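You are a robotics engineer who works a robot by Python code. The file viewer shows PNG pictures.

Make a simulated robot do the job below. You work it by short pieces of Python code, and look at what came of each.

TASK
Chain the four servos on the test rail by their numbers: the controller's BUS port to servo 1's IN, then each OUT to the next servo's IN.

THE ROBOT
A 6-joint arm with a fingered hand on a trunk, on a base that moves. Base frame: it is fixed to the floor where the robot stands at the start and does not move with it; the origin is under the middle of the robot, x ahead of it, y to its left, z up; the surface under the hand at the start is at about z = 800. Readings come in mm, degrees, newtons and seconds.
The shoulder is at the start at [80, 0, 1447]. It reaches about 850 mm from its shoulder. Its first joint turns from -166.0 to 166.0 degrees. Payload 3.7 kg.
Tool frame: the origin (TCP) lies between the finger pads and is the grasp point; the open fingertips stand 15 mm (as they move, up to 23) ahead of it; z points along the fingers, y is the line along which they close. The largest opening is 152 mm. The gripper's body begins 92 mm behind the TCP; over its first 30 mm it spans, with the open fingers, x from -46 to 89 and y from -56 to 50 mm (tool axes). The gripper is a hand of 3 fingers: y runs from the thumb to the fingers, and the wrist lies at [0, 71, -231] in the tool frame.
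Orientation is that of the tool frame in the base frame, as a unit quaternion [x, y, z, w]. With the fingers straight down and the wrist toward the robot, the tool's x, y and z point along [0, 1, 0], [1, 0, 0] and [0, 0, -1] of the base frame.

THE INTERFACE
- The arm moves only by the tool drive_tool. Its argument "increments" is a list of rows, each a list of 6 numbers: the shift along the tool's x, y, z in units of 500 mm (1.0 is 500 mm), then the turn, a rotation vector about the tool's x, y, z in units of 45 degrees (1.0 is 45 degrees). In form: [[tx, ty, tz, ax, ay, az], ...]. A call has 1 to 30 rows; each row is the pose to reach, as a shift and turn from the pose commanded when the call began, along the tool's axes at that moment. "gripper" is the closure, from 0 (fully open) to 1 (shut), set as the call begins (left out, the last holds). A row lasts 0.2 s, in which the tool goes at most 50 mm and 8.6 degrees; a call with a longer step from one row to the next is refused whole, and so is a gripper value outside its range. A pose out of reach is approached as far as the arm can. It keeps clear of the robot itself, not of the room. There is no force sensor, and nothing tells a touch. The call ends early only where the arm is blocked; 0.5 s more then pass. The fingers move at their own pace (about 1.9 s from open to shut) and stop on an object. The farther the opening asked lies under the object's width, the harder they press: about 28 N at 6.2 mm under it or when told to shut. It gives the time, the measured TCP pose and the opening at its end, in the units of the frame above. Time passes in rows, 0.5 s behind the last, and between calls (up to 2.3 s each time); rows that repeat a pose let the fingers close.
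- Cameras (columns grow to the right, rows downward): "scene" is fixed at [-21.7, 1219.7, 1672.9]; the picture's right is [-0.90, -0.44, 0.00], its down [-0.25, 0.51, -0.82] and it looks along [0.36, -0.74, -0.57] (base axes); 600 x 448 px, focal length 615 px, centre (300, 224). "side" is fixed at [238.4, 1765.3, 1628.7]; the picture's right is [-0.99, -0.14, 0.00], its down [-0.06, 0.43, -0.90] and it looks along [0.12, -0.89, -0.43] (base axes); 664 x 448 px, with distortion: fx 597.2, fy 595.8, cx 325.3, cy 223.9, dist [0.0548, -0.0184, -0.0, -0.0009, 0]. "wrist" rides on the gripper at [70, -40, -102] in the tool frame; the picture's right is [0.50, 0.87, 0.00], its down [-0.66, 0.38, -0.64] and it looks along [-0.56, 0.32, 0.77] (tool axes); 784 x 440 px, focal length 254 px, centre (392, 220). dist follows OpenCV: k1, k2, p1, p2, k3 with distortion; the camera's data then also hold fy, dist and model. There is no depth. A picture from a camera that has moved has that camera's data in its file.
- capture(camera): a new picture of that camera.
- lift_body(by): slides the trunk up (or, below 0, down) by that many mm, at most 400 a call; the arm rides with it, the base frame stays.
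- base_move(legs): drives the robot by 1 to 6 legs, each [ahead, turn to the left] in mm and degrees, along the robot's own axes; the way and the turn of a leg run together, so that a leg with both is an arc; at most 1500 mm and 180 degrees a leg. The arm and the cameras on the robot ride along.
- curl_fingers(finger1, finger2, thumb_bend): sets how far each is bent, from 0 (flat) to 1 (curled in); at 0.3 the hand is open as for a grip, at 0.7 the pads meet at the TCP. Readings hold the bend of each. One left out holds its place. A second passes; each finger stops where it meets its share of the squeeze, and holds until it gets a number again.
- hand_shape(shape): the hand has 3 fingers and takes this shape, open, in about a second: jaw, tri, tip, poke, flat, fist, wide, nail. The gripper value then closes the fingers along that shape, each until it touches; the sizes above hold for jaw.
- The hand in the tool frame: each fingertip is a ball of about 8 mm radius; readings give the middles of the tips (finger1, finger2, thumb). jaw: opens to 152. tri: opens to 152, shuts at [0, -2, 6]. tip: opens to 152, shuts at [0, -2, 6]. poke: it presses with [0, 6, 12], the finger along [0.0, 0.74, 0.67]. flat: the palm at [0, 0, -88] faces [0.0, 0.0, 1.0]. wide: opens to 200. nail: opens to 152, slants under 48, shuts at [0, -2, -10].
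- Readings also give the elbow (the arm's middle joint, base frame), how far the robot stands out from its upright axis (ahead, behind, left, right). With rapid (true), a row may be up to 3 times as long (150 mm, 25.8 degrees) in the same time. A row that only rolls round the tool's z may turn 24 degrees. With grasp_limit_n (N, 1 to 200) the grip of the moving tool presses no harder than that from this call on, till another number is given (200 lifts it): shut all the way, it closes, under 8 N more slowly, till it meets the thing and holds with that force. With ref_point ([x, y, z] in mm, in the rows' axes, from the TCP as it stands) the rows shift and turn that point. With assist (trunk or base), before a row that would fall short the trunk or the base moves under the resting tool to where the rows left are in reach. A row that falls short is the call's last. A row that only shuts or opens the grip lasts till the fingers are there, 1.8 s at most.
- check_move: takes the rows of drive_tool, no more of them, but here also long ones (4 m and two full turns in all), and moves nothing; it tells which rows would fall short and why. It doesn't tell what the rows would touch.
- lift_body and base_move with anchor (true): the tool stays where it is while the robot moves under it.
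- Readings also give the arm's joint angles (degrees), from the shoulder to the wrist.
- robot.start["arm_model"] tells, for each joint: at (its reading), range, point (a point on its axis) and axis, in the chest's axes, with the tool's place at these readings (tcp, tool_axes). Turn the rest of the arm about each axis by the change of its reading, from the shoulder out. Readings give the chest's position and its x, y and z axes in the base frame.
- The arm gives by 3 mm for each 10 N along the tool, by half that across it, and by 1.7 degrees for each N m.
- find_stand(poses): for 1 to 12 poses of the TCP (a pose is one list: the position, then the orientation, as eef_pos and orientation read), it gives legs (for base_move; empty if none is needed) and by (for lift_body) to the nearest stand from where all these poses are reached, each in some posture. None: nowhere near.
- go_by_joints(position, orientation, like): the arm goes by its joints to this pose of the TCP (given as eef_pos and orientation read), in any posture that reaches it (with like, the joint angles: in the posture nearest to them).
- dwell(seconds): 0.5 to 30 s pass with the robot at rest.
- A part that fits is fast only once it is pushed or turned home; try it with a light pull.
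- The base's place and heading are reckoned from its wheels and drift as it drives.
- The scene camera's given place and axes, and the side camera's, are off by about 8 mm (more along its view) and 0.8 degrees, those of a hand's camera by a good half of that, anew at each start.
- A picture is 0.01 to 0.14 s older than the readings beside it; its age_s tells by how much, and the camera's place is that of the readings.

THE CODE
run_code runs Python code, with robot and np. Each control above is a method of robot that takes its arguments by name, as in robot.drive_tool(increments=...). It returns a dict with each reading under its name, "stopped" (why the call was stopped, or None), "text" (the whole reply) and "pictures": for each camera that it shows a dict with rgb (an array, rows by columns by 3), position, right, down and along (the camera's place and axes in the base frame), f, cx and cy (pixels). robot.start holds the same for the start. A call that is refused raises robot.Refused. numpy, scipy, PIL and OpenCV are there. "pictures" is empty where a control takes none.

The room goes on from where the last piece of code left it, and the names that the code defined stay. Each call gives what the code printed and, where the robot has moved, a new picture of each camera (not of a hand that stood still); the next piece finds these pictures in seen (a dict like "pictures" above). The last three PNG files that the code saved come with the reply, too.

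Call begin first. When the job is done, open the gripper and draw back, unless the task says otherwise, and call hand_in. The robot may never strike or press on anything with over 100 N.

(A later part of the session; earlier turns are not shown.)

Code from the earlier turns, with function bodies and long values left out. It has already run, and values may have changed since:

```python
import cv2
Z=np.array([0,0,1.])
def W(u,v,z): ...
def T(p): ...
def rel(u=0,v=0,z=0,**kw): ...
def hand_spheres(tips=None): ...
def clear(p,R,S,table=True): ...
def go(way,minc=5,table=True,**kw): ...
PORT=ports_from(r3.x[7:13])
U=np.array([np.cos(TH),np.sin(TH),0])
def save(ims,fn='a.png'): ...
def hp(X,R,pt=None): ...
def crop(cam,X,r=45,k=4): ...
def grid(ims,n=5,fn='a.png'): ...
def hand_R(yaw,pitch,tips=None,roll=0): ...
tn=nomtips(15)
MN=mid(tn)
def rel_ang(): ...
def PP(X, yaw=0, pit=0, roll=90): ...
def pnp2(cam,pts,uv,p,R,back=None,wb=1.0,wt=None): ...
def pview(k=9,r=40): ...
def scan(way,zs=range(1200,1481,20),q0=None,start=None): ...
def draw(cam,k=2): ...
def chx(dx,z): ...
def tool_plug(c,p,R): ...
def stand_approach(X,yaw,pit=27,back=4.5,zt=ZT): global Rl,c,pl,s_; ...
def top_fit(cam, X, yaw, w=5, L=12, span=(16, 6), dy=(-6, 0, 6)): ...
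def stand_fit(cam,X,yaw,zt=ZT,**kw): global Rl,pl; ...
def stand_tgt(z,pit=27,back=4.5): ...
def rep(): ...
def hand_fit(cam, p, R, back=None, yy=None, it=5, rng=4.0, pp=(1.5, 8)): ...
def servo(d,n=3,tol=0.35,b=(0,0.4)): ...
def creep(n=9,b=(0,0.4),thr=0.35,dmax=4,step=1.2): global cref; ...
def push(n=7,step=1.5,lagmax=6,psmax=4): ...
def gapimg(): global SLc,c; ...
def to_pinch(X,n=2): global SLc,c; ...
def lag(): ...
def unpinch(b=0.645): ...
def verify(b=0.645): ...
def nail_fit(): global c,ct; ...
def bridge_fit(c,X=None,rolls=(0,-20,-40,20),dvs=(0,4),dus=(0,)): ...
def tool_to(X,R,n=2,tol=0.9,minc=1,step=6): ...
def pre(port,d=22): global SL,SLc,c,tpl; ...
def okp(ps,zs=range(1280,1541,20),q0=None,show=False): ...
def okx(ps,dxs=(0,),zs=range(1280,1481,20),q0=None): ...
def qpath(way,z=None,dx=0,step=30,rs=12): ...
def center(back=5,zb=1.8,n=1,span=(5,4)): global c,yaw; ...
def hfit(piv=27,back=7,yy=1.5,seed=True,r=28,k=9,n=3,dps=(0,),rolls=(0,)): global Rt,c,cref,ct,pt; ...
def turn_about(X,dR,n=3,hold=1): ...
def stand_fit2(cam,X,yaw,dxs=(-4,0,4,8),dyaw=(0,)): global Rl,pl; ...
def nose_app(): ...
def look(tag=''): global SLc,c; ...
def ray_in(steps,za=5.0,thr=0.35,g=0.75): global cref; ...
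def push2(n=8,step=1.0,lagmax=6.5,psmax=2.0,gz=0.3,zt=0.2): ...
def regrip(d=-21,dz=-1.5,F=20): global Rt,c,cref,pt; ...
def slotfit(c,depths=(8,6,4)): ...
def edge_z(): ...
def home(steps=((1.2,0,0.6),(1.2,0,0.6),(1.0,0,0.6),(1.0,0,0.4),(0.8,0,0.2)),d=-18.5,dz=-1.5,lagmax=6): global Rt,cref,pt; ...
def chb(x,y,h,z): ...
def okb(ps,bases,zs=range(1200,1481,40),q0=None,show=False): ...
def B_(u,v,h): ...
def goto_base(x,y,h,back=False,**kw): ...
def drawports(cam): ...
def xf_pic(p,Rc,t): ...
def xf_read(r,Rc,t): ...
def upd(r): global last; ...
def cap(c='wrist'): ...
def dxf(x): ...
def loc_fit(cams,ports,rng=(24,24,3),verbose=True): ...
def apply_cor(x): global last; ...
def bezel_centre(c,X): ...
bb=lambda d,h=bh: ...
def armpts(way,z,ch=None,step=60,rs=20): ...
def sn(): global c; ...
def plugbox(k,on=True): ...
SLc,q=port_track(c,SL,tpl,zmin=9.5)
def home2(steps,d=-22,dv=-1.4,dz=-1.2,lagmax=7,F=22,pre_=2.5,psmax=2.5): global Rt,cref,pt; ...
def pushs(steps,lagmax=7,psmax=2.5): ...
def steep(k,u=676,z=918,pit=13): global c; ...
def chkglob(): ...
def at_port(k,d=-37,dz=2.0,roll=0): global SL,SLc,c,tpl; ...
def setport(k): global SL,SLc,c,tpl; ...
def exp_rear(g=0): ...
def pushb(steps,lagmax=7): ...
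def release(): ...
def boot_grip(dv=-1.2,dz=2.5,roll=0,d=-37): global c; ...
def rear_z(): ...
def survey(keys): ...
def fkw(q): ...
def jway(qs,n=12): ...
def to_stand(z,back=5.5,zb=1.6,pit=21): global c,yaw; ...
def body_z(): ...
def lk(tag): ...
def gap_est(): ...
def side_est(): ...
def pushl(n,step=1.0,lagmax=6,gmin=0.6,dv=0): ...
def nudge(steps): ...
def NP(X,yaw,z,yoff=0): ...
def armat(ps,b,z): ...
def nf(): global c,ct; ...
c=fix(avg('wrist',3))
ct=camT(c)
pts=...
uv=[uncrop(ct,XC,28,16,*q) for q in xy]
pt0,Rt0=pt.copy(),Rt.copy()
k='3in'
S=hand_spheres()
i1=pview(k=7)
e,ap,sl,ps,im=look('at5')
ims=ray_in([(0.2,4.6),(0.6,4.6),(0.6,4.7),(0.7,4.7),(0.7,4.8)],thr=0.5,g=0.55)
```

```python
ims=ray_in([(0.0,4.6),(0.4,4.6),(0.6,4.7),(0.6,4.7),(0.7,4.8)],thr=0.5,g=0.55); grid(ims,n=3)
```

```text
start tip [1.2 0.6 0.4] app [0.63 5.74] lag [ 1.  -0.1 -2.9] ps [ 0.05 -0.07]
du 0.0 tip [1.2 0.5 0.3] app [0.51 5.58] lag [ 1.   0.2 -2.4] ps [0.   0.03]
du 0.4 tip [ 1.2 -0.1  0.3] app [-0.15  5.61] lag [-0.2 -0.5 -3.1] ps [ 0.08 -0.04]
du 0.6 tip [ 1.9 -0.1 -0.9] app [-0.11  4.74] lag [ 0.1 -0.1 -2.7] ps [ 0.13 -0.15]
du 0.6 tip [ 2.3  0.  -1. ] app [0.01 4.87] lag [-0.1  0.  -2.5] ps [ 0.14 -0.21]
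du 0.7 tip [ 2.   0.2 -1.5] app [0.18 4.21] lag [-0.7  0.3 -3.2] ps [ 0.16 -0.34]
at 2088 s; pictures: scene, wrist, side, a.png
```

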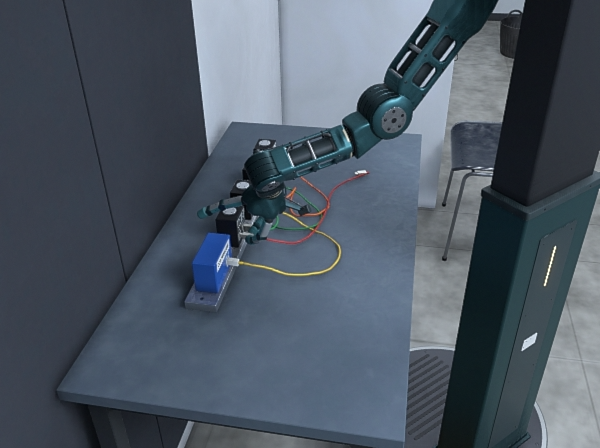

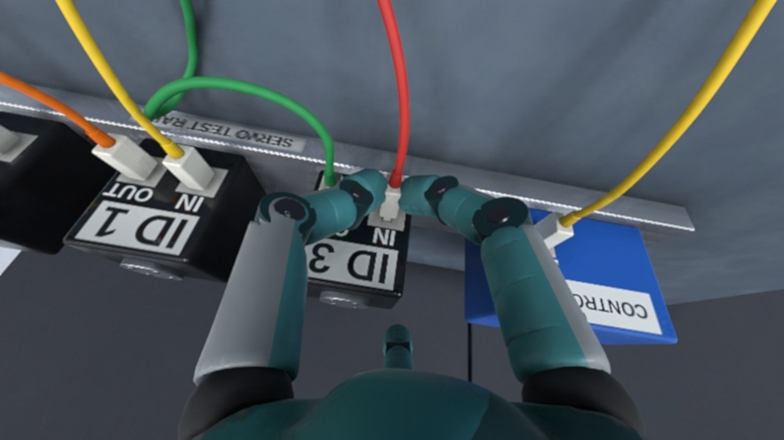

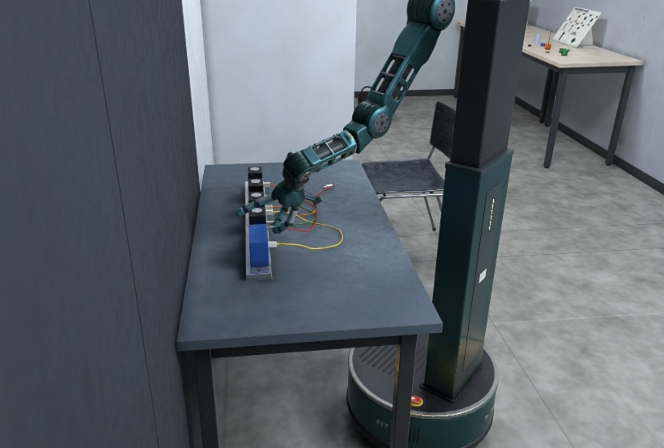

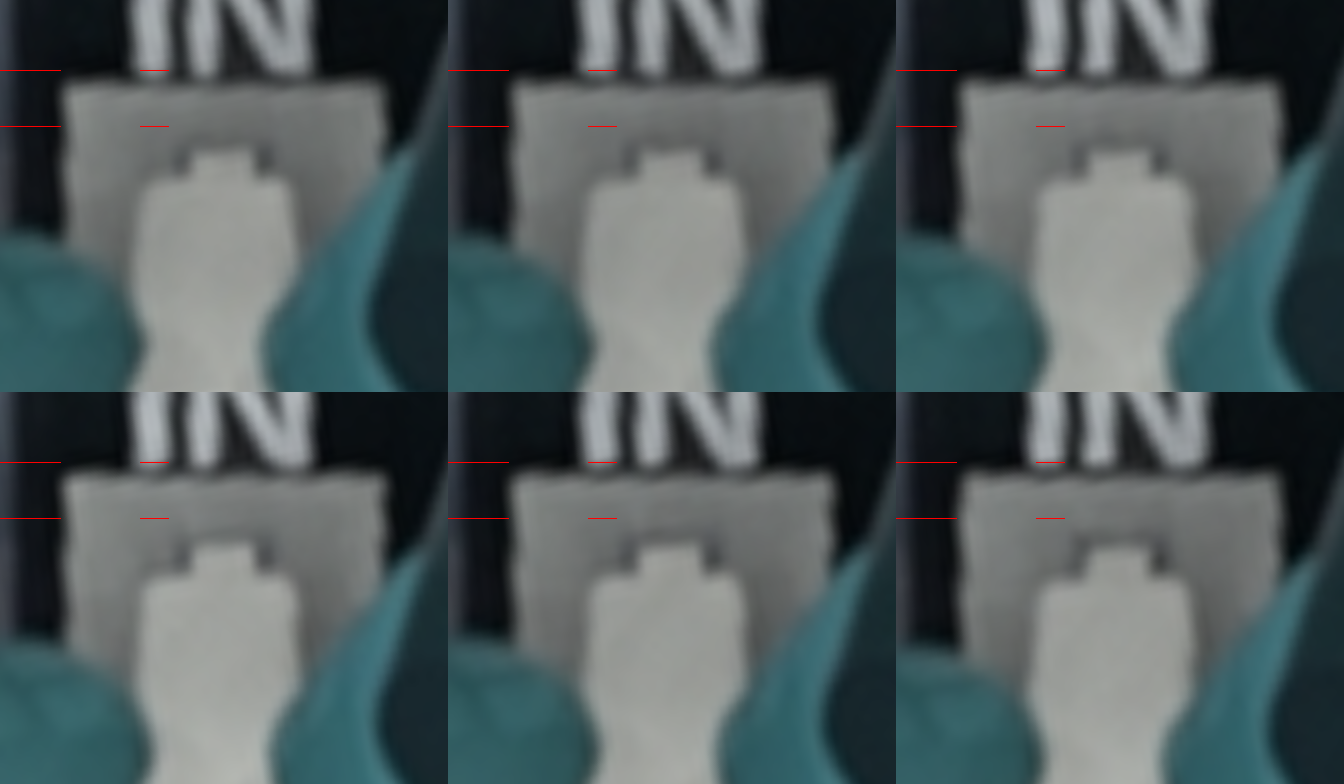

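```python
ims=[]; cref=c
for s in [(1,0,0.5),(1,0,0.2),(1,0,0),(1,0,0),(1,0,0),(1,0,0)]:
    rel(*s,hold=2); ps=lk(str(s)); print('   gap',gap_est())
    if np.linalg.norm(ps)>1.6 or lag()[0]<-6: break
grid(ims,n=3)
```

```text
(1, 0, 0.5) tip [ 2.5  0.4 -1.3] app [0.38 4.7 ] lag [-1.2  0.5 -3.4] ps [0.01 0.  ]
  edge 4.79 body 2.93 rear -15.71 -12.4 6.1
   gap (np.float64(5.7), np.float64(-4.4))
(1, 0, 0.2) tip [ 3.9 -0.1 -0.5] app [-0.15  6.21] lag [-1.2 -0.5 -1.6] ps [0.08 0.16]
  edge 4.86 body 3.57 rear -13.71 -13.0 6.1
   gap (np.float64(5.5), np.float64(-1.4))
(1, 0, 0) tip [ 4.6 -0.2 -1.4] app [-0.26  5.62] lag [-2.3 -0.6 -2.3] ps [ 0.36 -0.29]
  edge 4.64 body 3.29 rear -14.64 -12.8 6.2
   gap (np.float64(5.6), np.float64(-2.7))
(1, 0, 0) tip [ 4.9  0.2 -1.7] app [0.1  5.53] lag [-2.9 -0.2 -2.6] ps [ 0.41 -0.57]
  edge 4.57 body 3.21 rear -14.93 -12.8 6.2
   gap (np.float64(5.6), np.float64(-3.0))
(1, 0, 0) tip [ 4.2 -0.1 -1.5] app [-0.19  5.4 ] lag [-4.2 -0.2 -2.5] ps [ 0.54 -0.61]
  edge 4.5 body 3.07 rear -15.36 -12.8 6.2
   gap (np.float64(5.7), np.float64(-3.5))
(1, 0, 0) tip [ 4.5 -0.3 -1.8] app [-0.41  5.24] lag [-4.2 -0.9 -3.2] ps [ 0.74 -0.95]
  edge 4.36 body 2.93 rear -15.71 -12.9 6.3
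   gap (np.float64(5.8), np.float64(-3.7))
at 2092 s; pictures: scene, wrist, side, a.png
```

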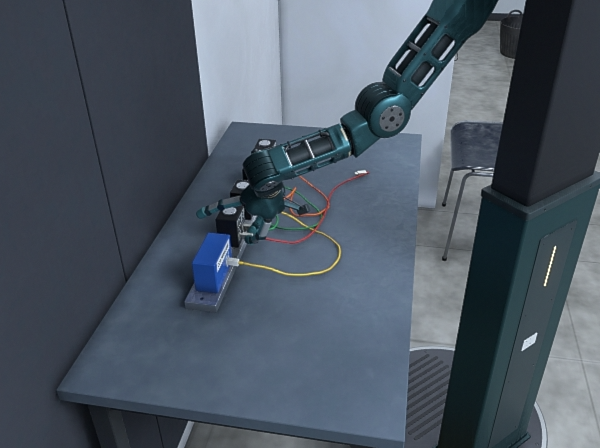

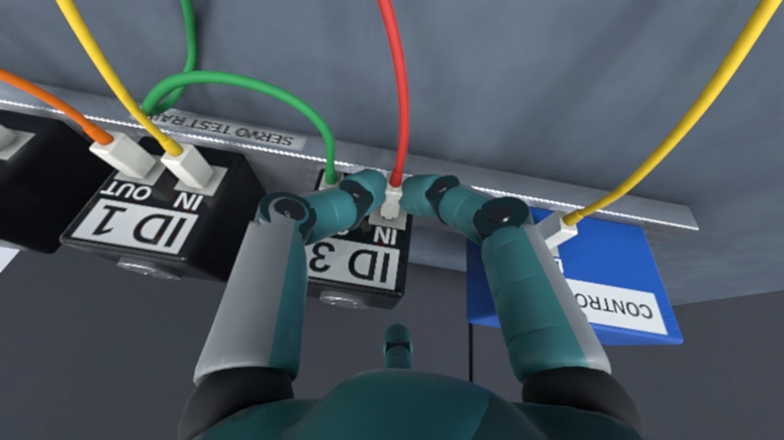

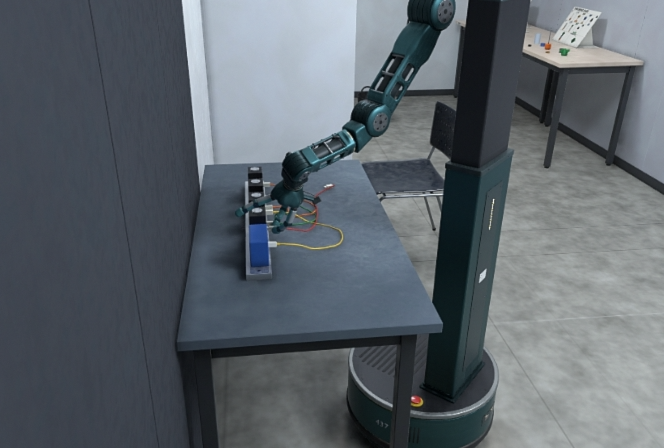

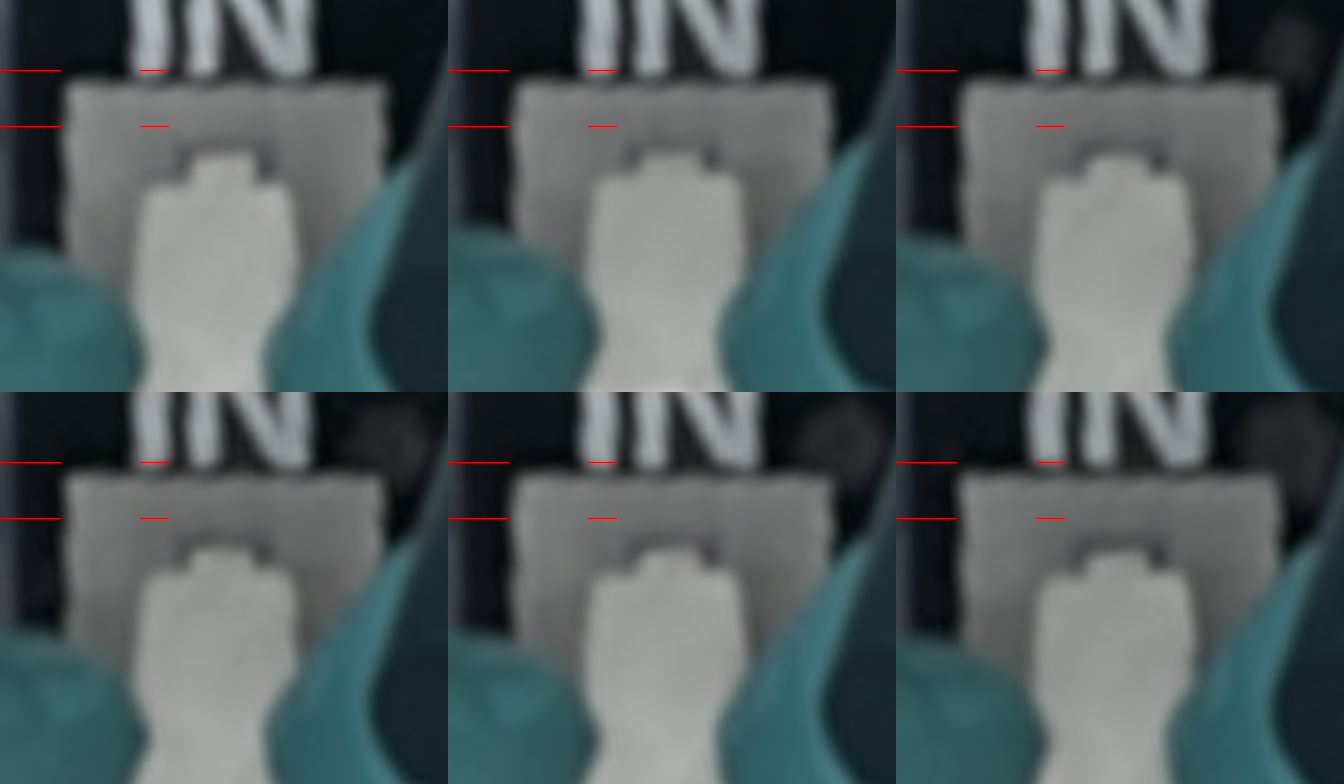

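```python
ims=[]
for s in [(0,0.2,0.8),(0.3,0,0.7),(0.5,0,0.5),(0.6,0,0.3),(0.6,0,0)]:
    rel(*s,hold=2); ps=lk(str(s)); g,th=gap_est(); print('   gap',g,th)
    if np.linalg.norm(ps)>2.2 or lag()[0]<-6 or th>2.5: break
grid(ims,n=3)
```

```text
(0, 0.2, 0.8) tip [ 4.2  0.  -1.2] app [-0.05  5.67] lag [-4.3 -0.3 -4.1] ps [ 0.73 -0.88]
  edge 4.36 body 3.14 rear -15.29 -13.0 6.3
   gap 5.6 -3.2
(0.3, 0, 0.7) tip [ 6.1 -0.4 -0.4] app [-0.53  7.44] lag [-3.5 -0.9 -3.3] ps [ 0.61 -0.08]
  edge 4.36 body 4.21 rear -12.43 -13.5 6.3
   gap 4.7 0.1
(0.5, 0, 0.5) tip [ 5.9 -0.6  0.7] app [-0.73  8.43] lag [-3.5 -0.7 -3. ] ps [0.69 0.05]
  edge 4.43 body 4.5 rear -11.21 -13.9 6.3
   gap 4.8 2.3
(0.6, 0, 0.3) tip [ 5.8 -0.2  0.6] app [-0.31  8.28] lag [-4.2 -0.2 -3.5] ps [ 0.69 -0.04]
  edge 4.43 body 4.43 rear -11.5 -13.8 6.3
   gap 4.8 1.8
(0.6, 0, 0) tip [ 5.8 -0.2  0.6] app [-0.3   8.29] lag [-4.8 -0.2 -3.5] ps [ 0.7  -0.07]
  edge 4.43 body 4.43 rear -11.5 -13.8 6.3
   gap 4.8 1.8
at 2096 s; pictures: scene, wrist, side, a.png
```

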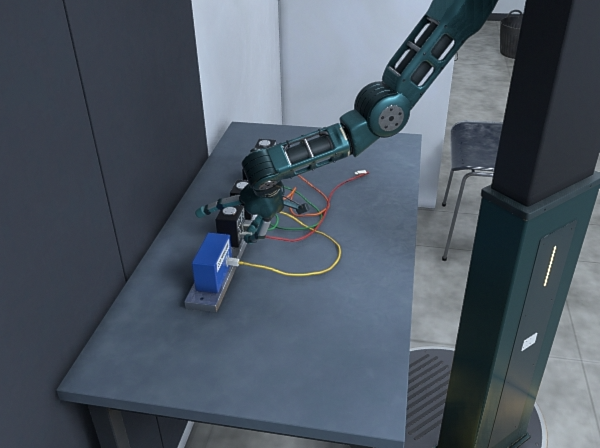

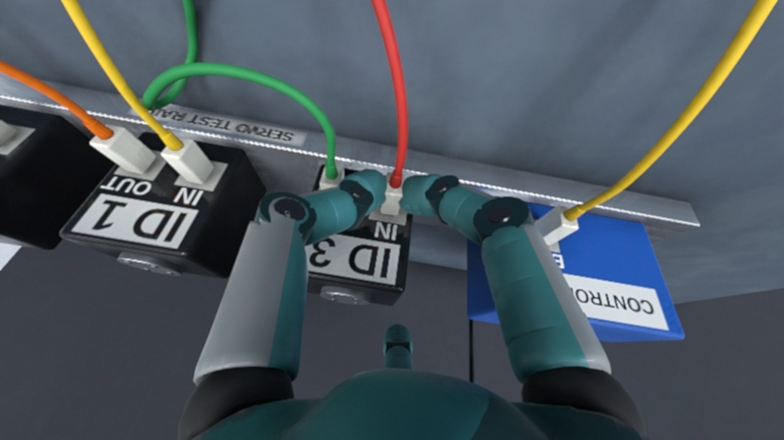

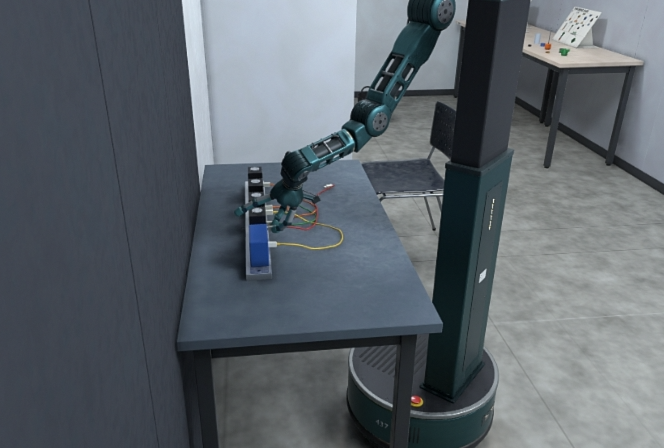

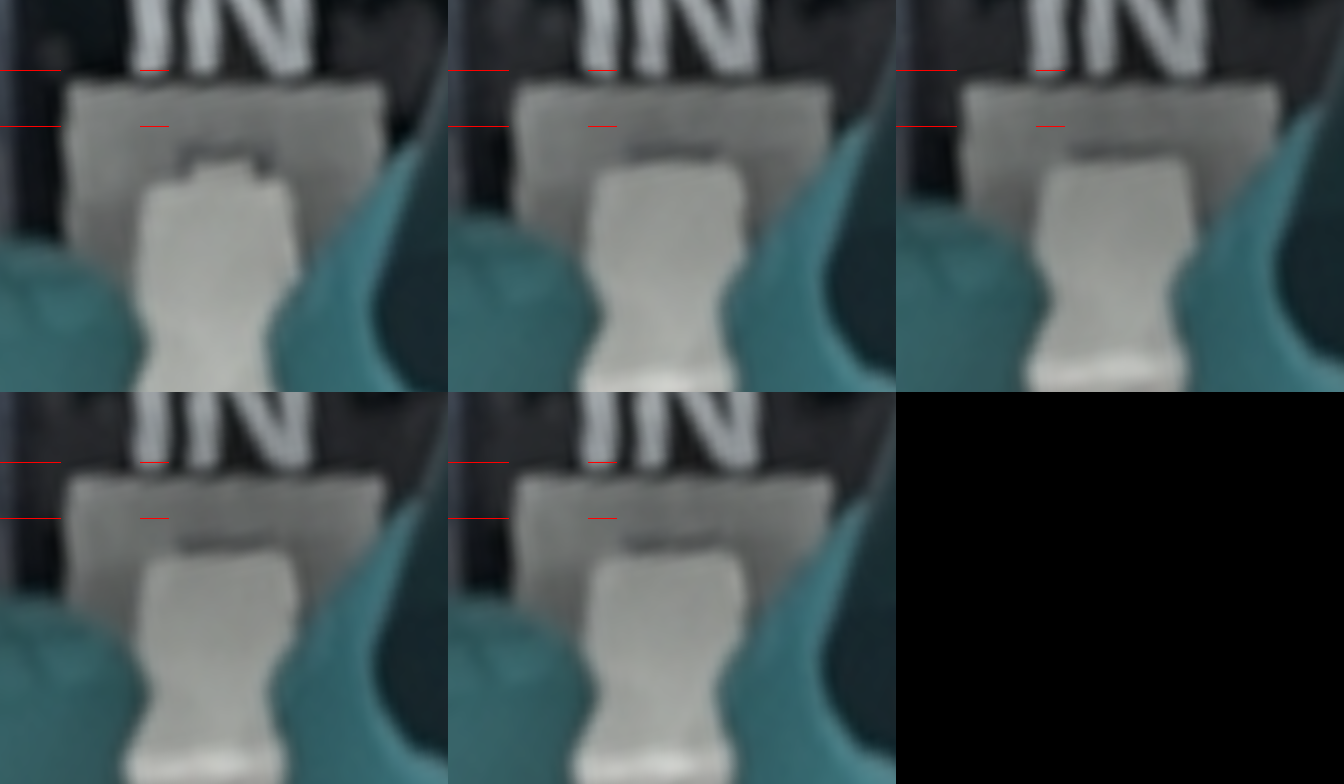

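```python
ims=[]
for s in [(0.6,-0.4,-0.6),(0.6,-0.3,-0.5),(0.5,0,-0.3),(0.5,0,0.5),(0.5,0,0.5)]:
    rel(*s,hold=2); ps=lk(str(s)); g,th=gap_est(); print('   gap',g,th)
    if np.linalg.norm(ps)>2.2 or lag()[0]<-6.5 or th>3: break
grid(ims,n=3)
```

```text
(0.6, -0.4, -0.6) tip [ 4.6 -0.4  1.3] app [-0.49  8.39] lag [-5.6 -1.  -3.4] ps [ 0.87 -0.36]
  edge 4.36 body 4.43 rear -11.86 -13.9 6.3
   gap 4.6 1.2
(0.6, -0.3, -0.5) tip [ 7.1 -0.6 -1.6] app [-0.77  6.83] lag [-5.1 -0.2 -4.3] ps [ 1.12 -1.14]
  edge 4.21 body 3.86 rear -13.86 -13.5 6.3
   gap 4.8 -1.6
(0.5, 0, -0.3) tip [ 7.5 -0.3 -1.9] app [-0.49  6.69] lag [-5.3  0.  -4.3] ps [ 1.28 -1.61]
  edge 4.14 body 3.71 rear -14.36 -13.5 6.3
   gap 4.8 -2.2
(0.5, 0, 0.5) tip [ 7.6 -0.3 -1.5] app [-0.46  7.23] lag [-5.6 -0.  -3.8] ps [ 1.39 -1.38]
  edge 4.21 body 4.07 rear -13.5 -13.7 6.3
   gap 4.5 -1.3
(0.5, 0, 0.5) tip [ 7.6 -0.3 -1.5] app [-0.46  7.23] lag [-6.1 -0.  -4.3] ps [ 1.39 -1.38]
  edge 4.29 body 4.07 rear -13.5 -13.7 6.3
   gap 4.5 -1.3
at 2099 s; pictures: scene, wrist, side, a.png
```

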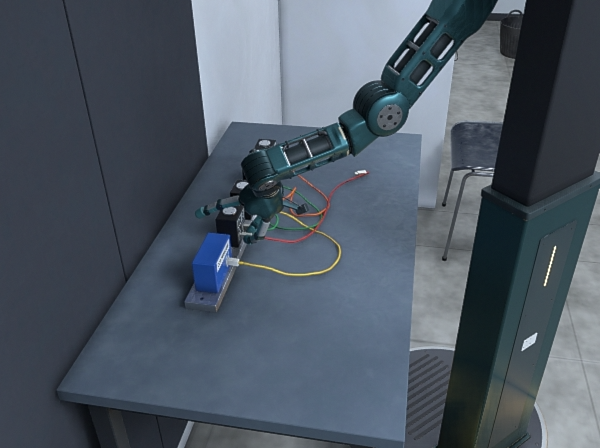

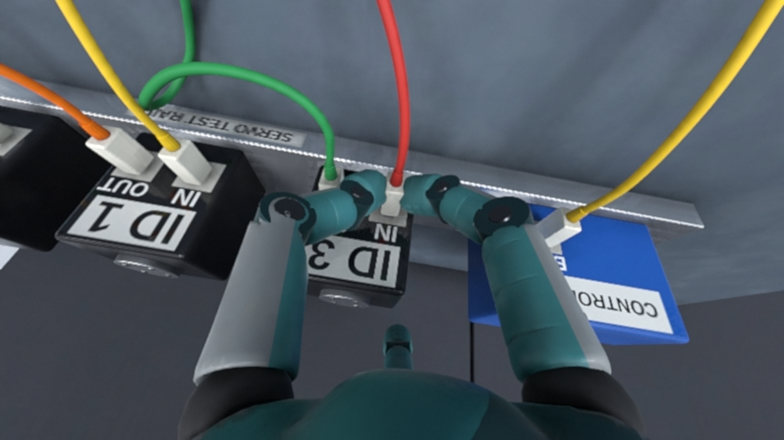

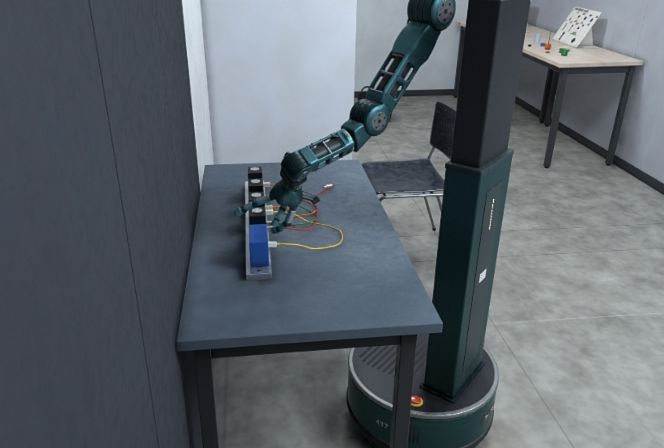

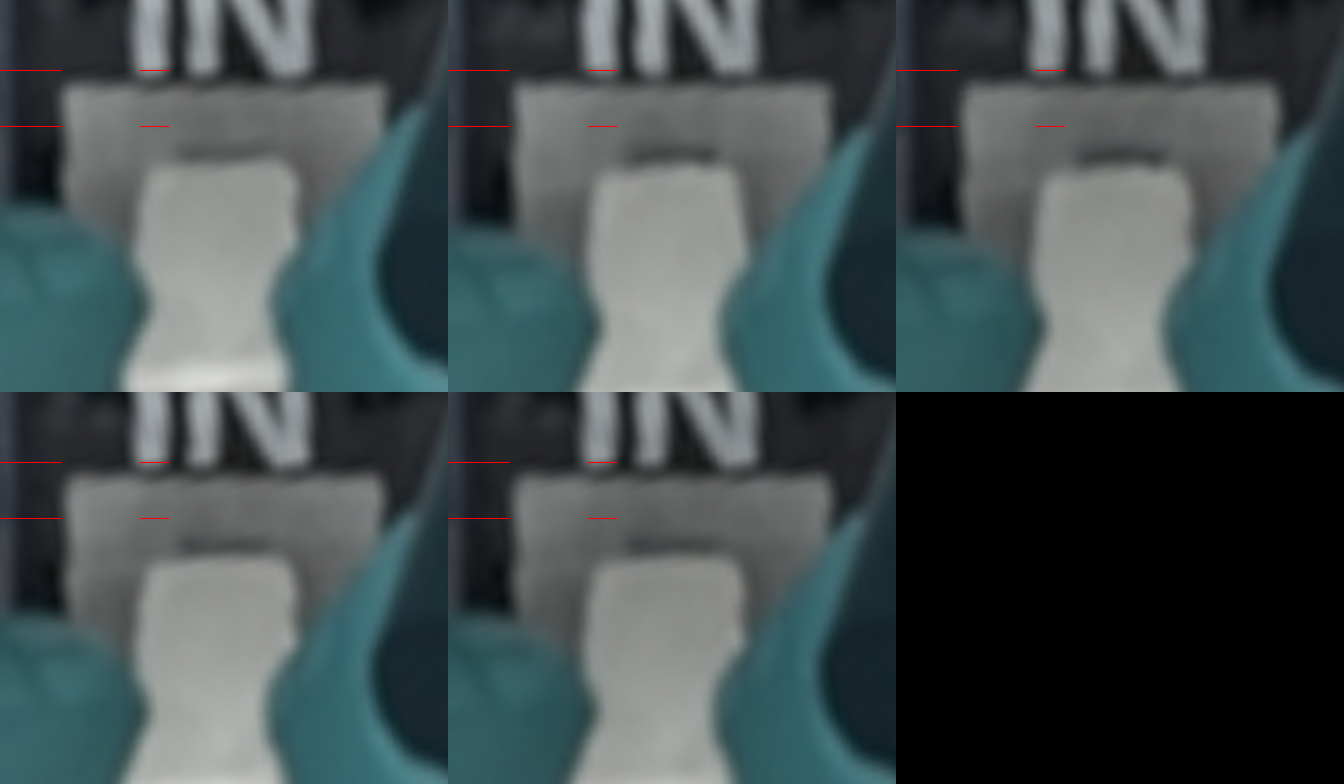

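```python
ims=[]
rel(-3.5,0,0.3,hold=2); lk('unload'); print(gap_est())
unpinch(0.654); lk('open'); print(gap_est())
S=hand_spheres(); X_=SLc+W(-37,-1.2,1.5)
for ro in (0,-4,-6,-9): print(ro,clear(*hp(X_,hand_R(0,22,tn,ro),MN),S),clear(*hp(X_+6*U,hand_R(0,22,tn,ro),MN),S))
ims.append(cv2.resize(crop(c,SLc-20*U,r=40,k=6),(448,392))); grid(ims,n=3)
```

```text
unload tip [ 5.8 -0.6  0.4] app [-0.76  8.18] lag [-3.9 -0.5 -4.6] ps [ 1.22 -0.71]
  edge 4.36 body 4.43 rear -12.07 -13.7 6.3
(np.float64(4.4), np.float64(0.6))
bend [0.67, 0.04, 0.66] tips [[13.7, 7.3, 6.1], [-98.0, 57.3, -11.8], [-0.4, -16.8, 6.8]]
bend [0.65, 0.04, 0.65] tips [[15.4, 9.0, 6.3], [-98.0, 57.3, -11.8], [-0.5, -17.7, 6.3]]
open tip [ 9.5 -0.7 -0.1] app [-0.95  9.48] lag [-1.  -0.2 -4.2] ps [ 6.   -5.93]
  edge 4.0 body 3.57 rear -15.0 -14.0 15.6
(np.float64(4.9), np.float64(-2.3))
0 (-2.2633324294380124, 'c3out') (-2.2633324294380124, 'c3out')
-4 (-0.5831242189836647, 'c3out') (-0.5831242189836647, 'c3out')
-6 (0.29533503232871716, 'c3out') (0.29533503232871716, 'c3out')
-9 (1.6415451019188634, 'c3out') (1.6415451019188634, 'c3out')
at 2104 s; pictures: scene, wrist, side, a.png
```

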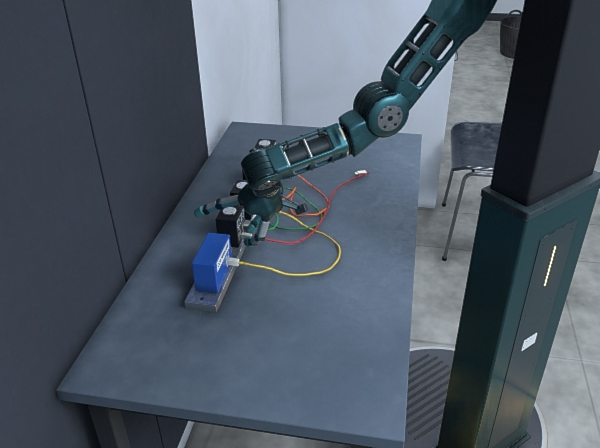

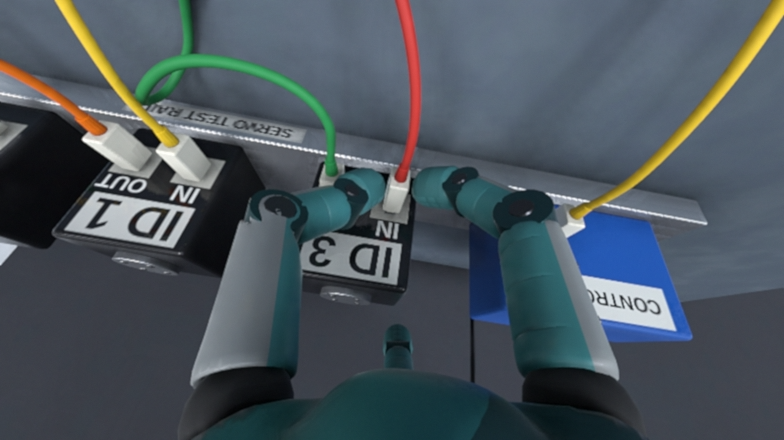

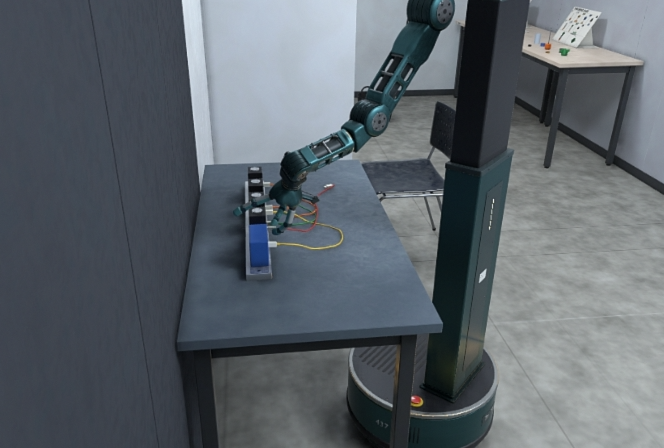

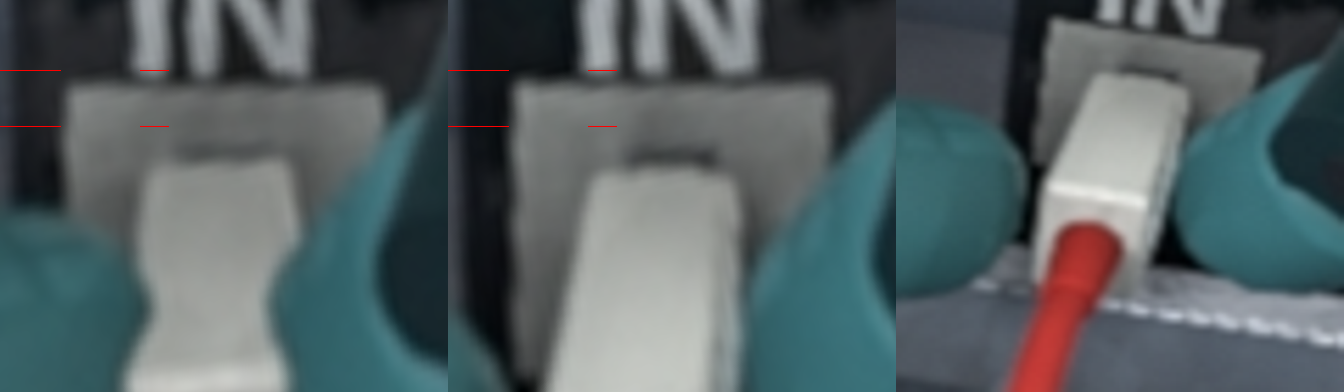

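```python
print(T(c['position']-SLc).round(1))
to_pinch(W(-38.5,-0.2,1.0),n=2); ims=[gapimg()]; print(gap_est())
g,th=gap_est()
i2=boot_grip(dv=-0.8,dz=1.5+np.sin(np.radians(th))*(32+g),roll=-6,d=-33-g); print(gap_est())
ims.append(gapimg()); save(ims,'b.png'); save(i2)
```

```text
[-133.3   -4.8   77.9]
to_pinch [-18.7  -1.2  -2.5] 0.2
to_pinch [-0.2  1.2 -0.6] 0.11
(np.float64(5.0), np.float64(-2.2))
bend [0.66, 0.04, 0.66] tips [[13.8, 8.1, 5.5], [-98.0, 57.3, -11.8], [-0.6, -15.4, 6.1]]
to_pinch [ 0.2 -1.6 -0.8] 0.12
to_pinch [ 0.5 -0.7 -0.9] 0.13
bend [0.68, 0.04, 0.69] tips [[11.3, 6.0, 6.9], [-98.0, 57.3, -11.8], [0.1, -11.5, 6.3]]
4.07 -12.0 -6.3 4.9 [-1.4  0.3 -1.7]
(np.float64(5.0), np.float64(-3.0))
at 2110 s; pictures: scene, wrist, side, b.png, a.png
```

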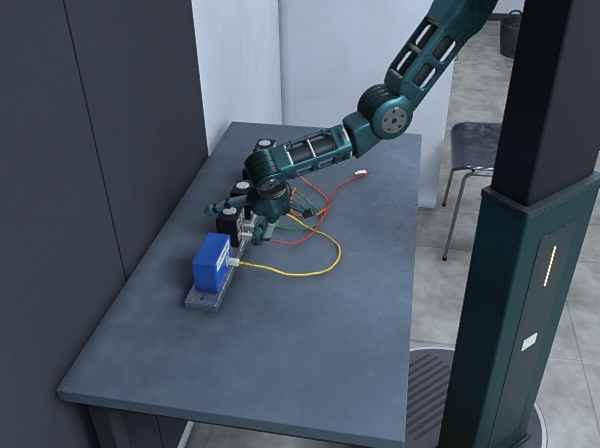

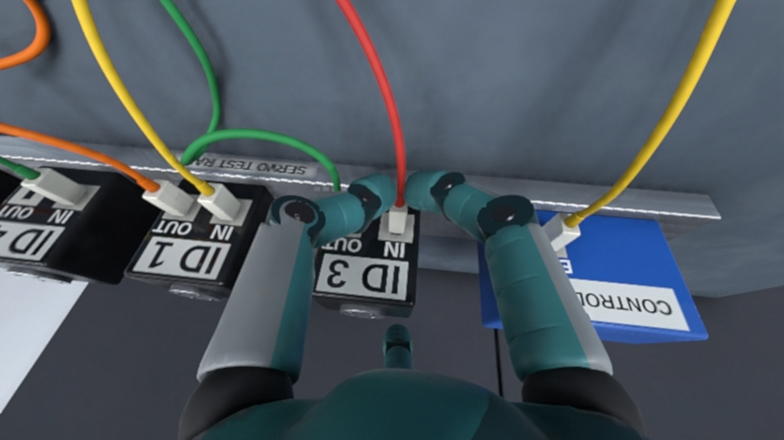

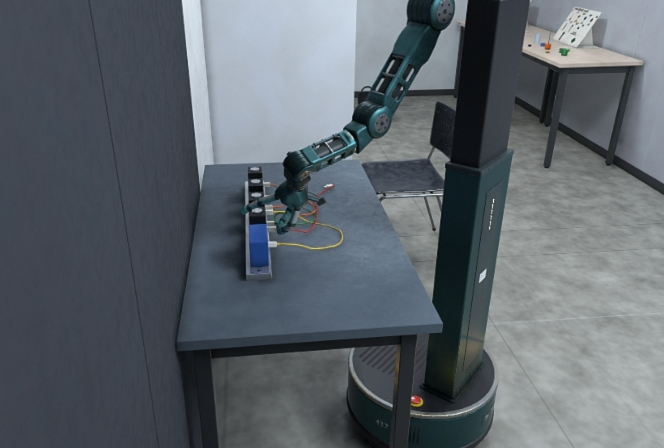

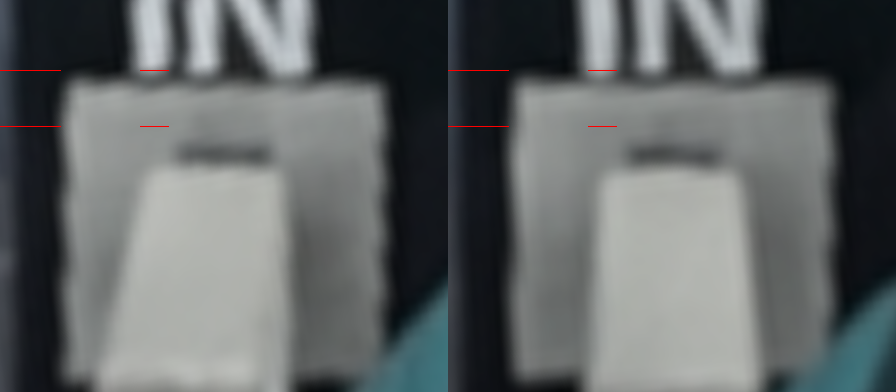

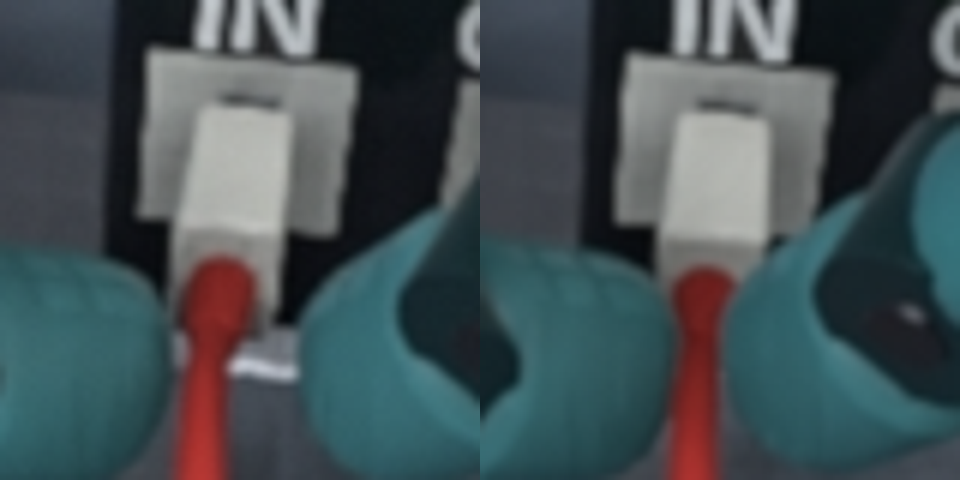

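```python
ims=nudge([(0.8,0,1.0),(0.8,0,0.8)])
ims+=pushl(10,step=1.0,lagmax=6.5)
grid(ims,n=4)
```

```text
(0.8, 0, 1.0) gap 5.4 tilt -2.4 edge 4.07 lag [-1.5 -0.4 -3.2] pinch [-38.4  -0.7   0.5] 3.5
(0.8, 0, 0.8) gap 5.5 tilt -2.5 edge 4.0 lag [-2.2 -0.5 -4.3] pinch [-38.3  -0.7   0.3] 3.5
0 gap 5.2 tilt -3.4 edge 3.93 lag [-3.5  0.5 -3.6] pinch [-38.2  -0.5   1.2] 3.5
1 gap 5.5 tilt -2.3 edge 4.07 lag [-3.   0.5 -3. ] pinch [-36.5  -0.3   1.8] 3.2
2 gap 2.9 tilt -10.3 edge 4.07 lag [-3.9  0.5 -2.9] pinch [-36.4  -0.3   2.4] 3.2
3 gap 2.2 tilt -8.1 edge 4.36 lag [-3.2  0.9 -3.8] pinch [-34.9  -0.4   3.1] 3.6
4 gap 2.2 tilt -7.5 edge 4.43 lag [-3.9  0.3 -2.9] pinch [-35.1  -0.6   4.2] 2.5
5 gap 2.0 tilt -5.8 edge 4.79 lag [-4.1 -0.6 -3.4] pinch [-34.7  -0.8   5. ] 2.9
6 gap 2.0 tilt -5.0 edge 4.93 lag [-4.8 -0.5 -3.6] pinch [-34.4  -1.1   5.4] 2.9
7 gap 1.2 tilt -5.2 edge 5.36 lag [-4.1 -1.3 -4.1] pinch [-32.1  -1.7   5.4] 3.9
8 gap 0.6 tilt -4.1 edge 5.86 lag [-4.8 -1.3 -2.3] pinch [-31.9  -1.7   6.1] 3.6
9 gap 0.4 tilt -3.4 edge 6.07 lag [-5.3 -0.8 -3.4] pinch [-31.4  -1.6   6.6] 3.7
at 2120 s; pictures: scene, wrist, side, a.png
```

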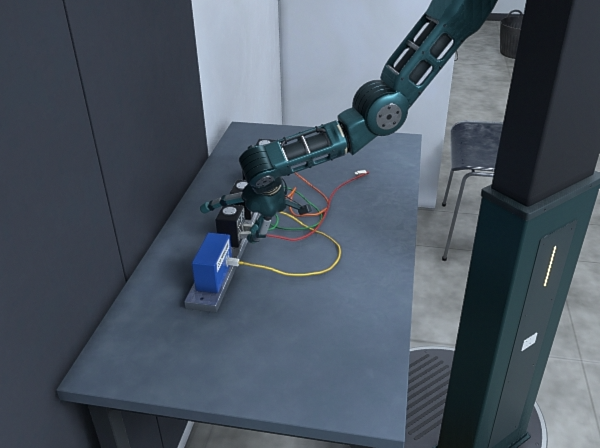

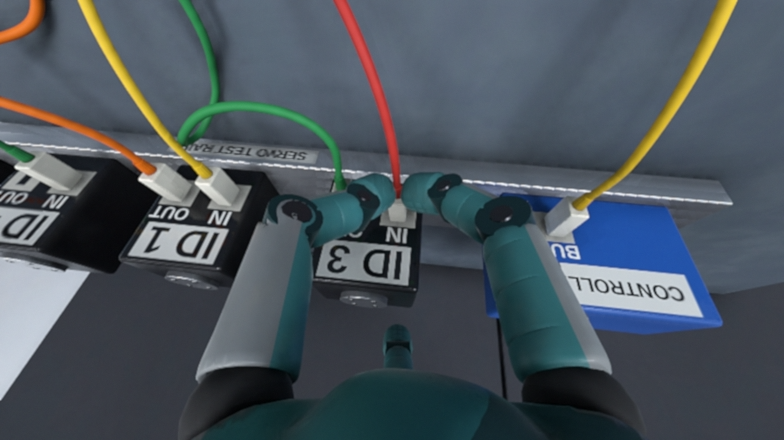

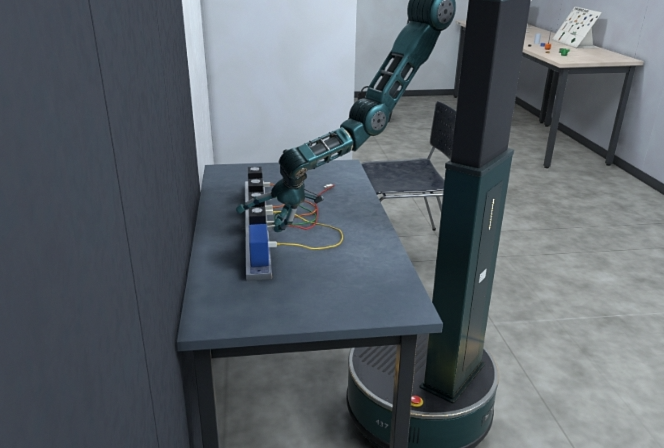

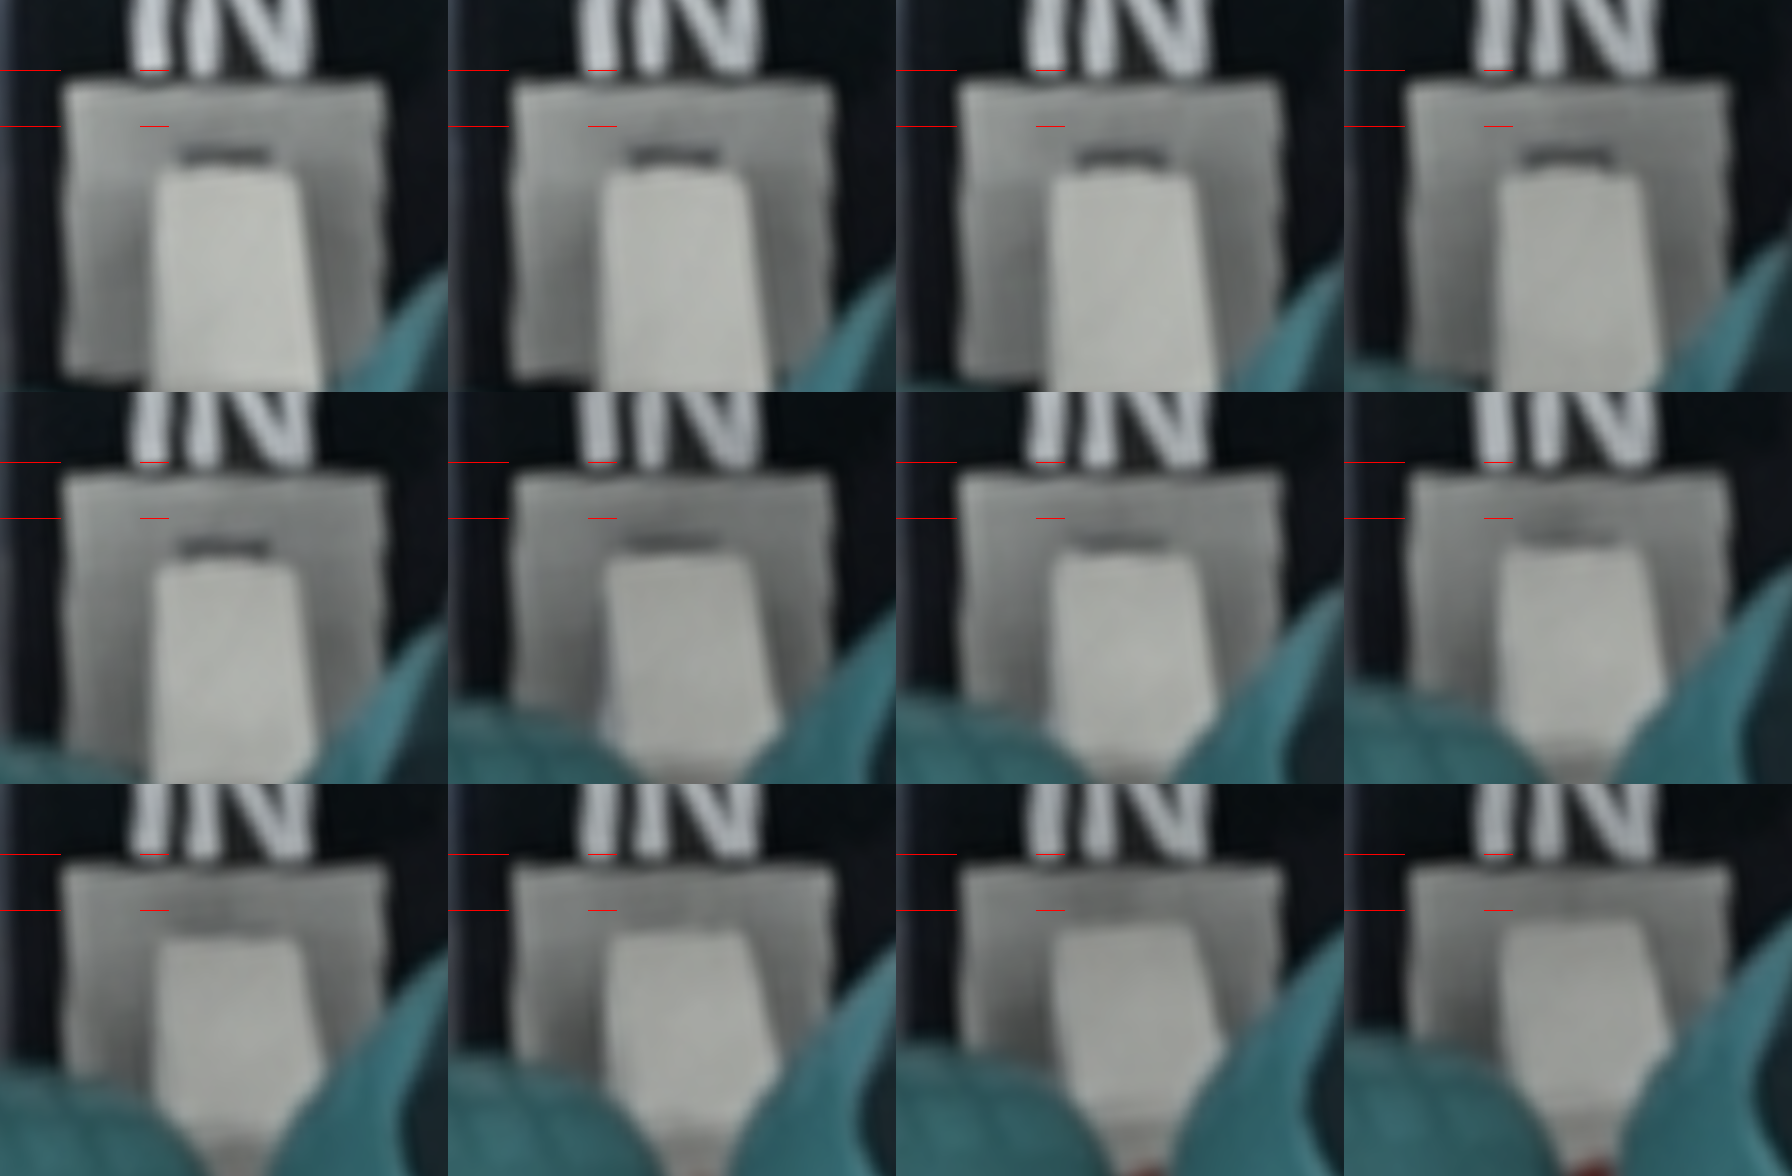

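```python
rel(-3.8,0,0,hold=2); unpinch(0.656); ims=[gapimg()]; print(edge_z(),rear_z(),exp_rear(),gap_est())
to_pinch(W(-35,-1,2.0),n=2); ims.append(gapimg()); print(edge_z(),rear_z(),exp_rear(),gap_est())
i2=boot_grip(dv=-0.9,dz=1.8,roll=-6,d=-34.5); ims.append(gapimg()); save(ims,'b.png'); save(i2)
```

```text
bend [0.66, 0.04, 0.66] tips [[12.9, 8.4, 5.7], [-98.0, 57.3, -11.8], [0.4, -16.2, 4.8]]
bend [0.65, 0.04, 0.65] tips [[15.0, 9.1, 6.2], [-98.0, 57.3, -11.8], [0.1, -18.5, 7.7]]
6.07 -7.64 -8.7 (np.float64(2.5), np.float64(4.3))
to_pinch [-6.3  0.3 -3.9] 0.15
to_pinch [ 2.5 -1.6 -0.7] 0.13
6.0 -6.5 -7.2 (np.float64(2.7), np.float64(3.9))
bend [0.66, 0.04, 0.66] tips [[14.6, 8.2, 5.7], [-98.0, 57.3, -11.8], [-0.6, -16.1, 6.0]]
to_pinch [ 1.   1.1 -0.9] 0.14
to_pinch [-0.6 -0.5  0.2] 0.14
bend [0.68, 0.04, 0.69] tips [[9.5, 6.4, 6.0], [-98.0, 57.3, -11.8], [-0.2, -10.7, 5.8]]
6.36 -5.36 -7.2 3.3 [ 0.1  0.2 -3.2]
at 2129 s; pictures: scene, wrist, side, b.png, a.png
```

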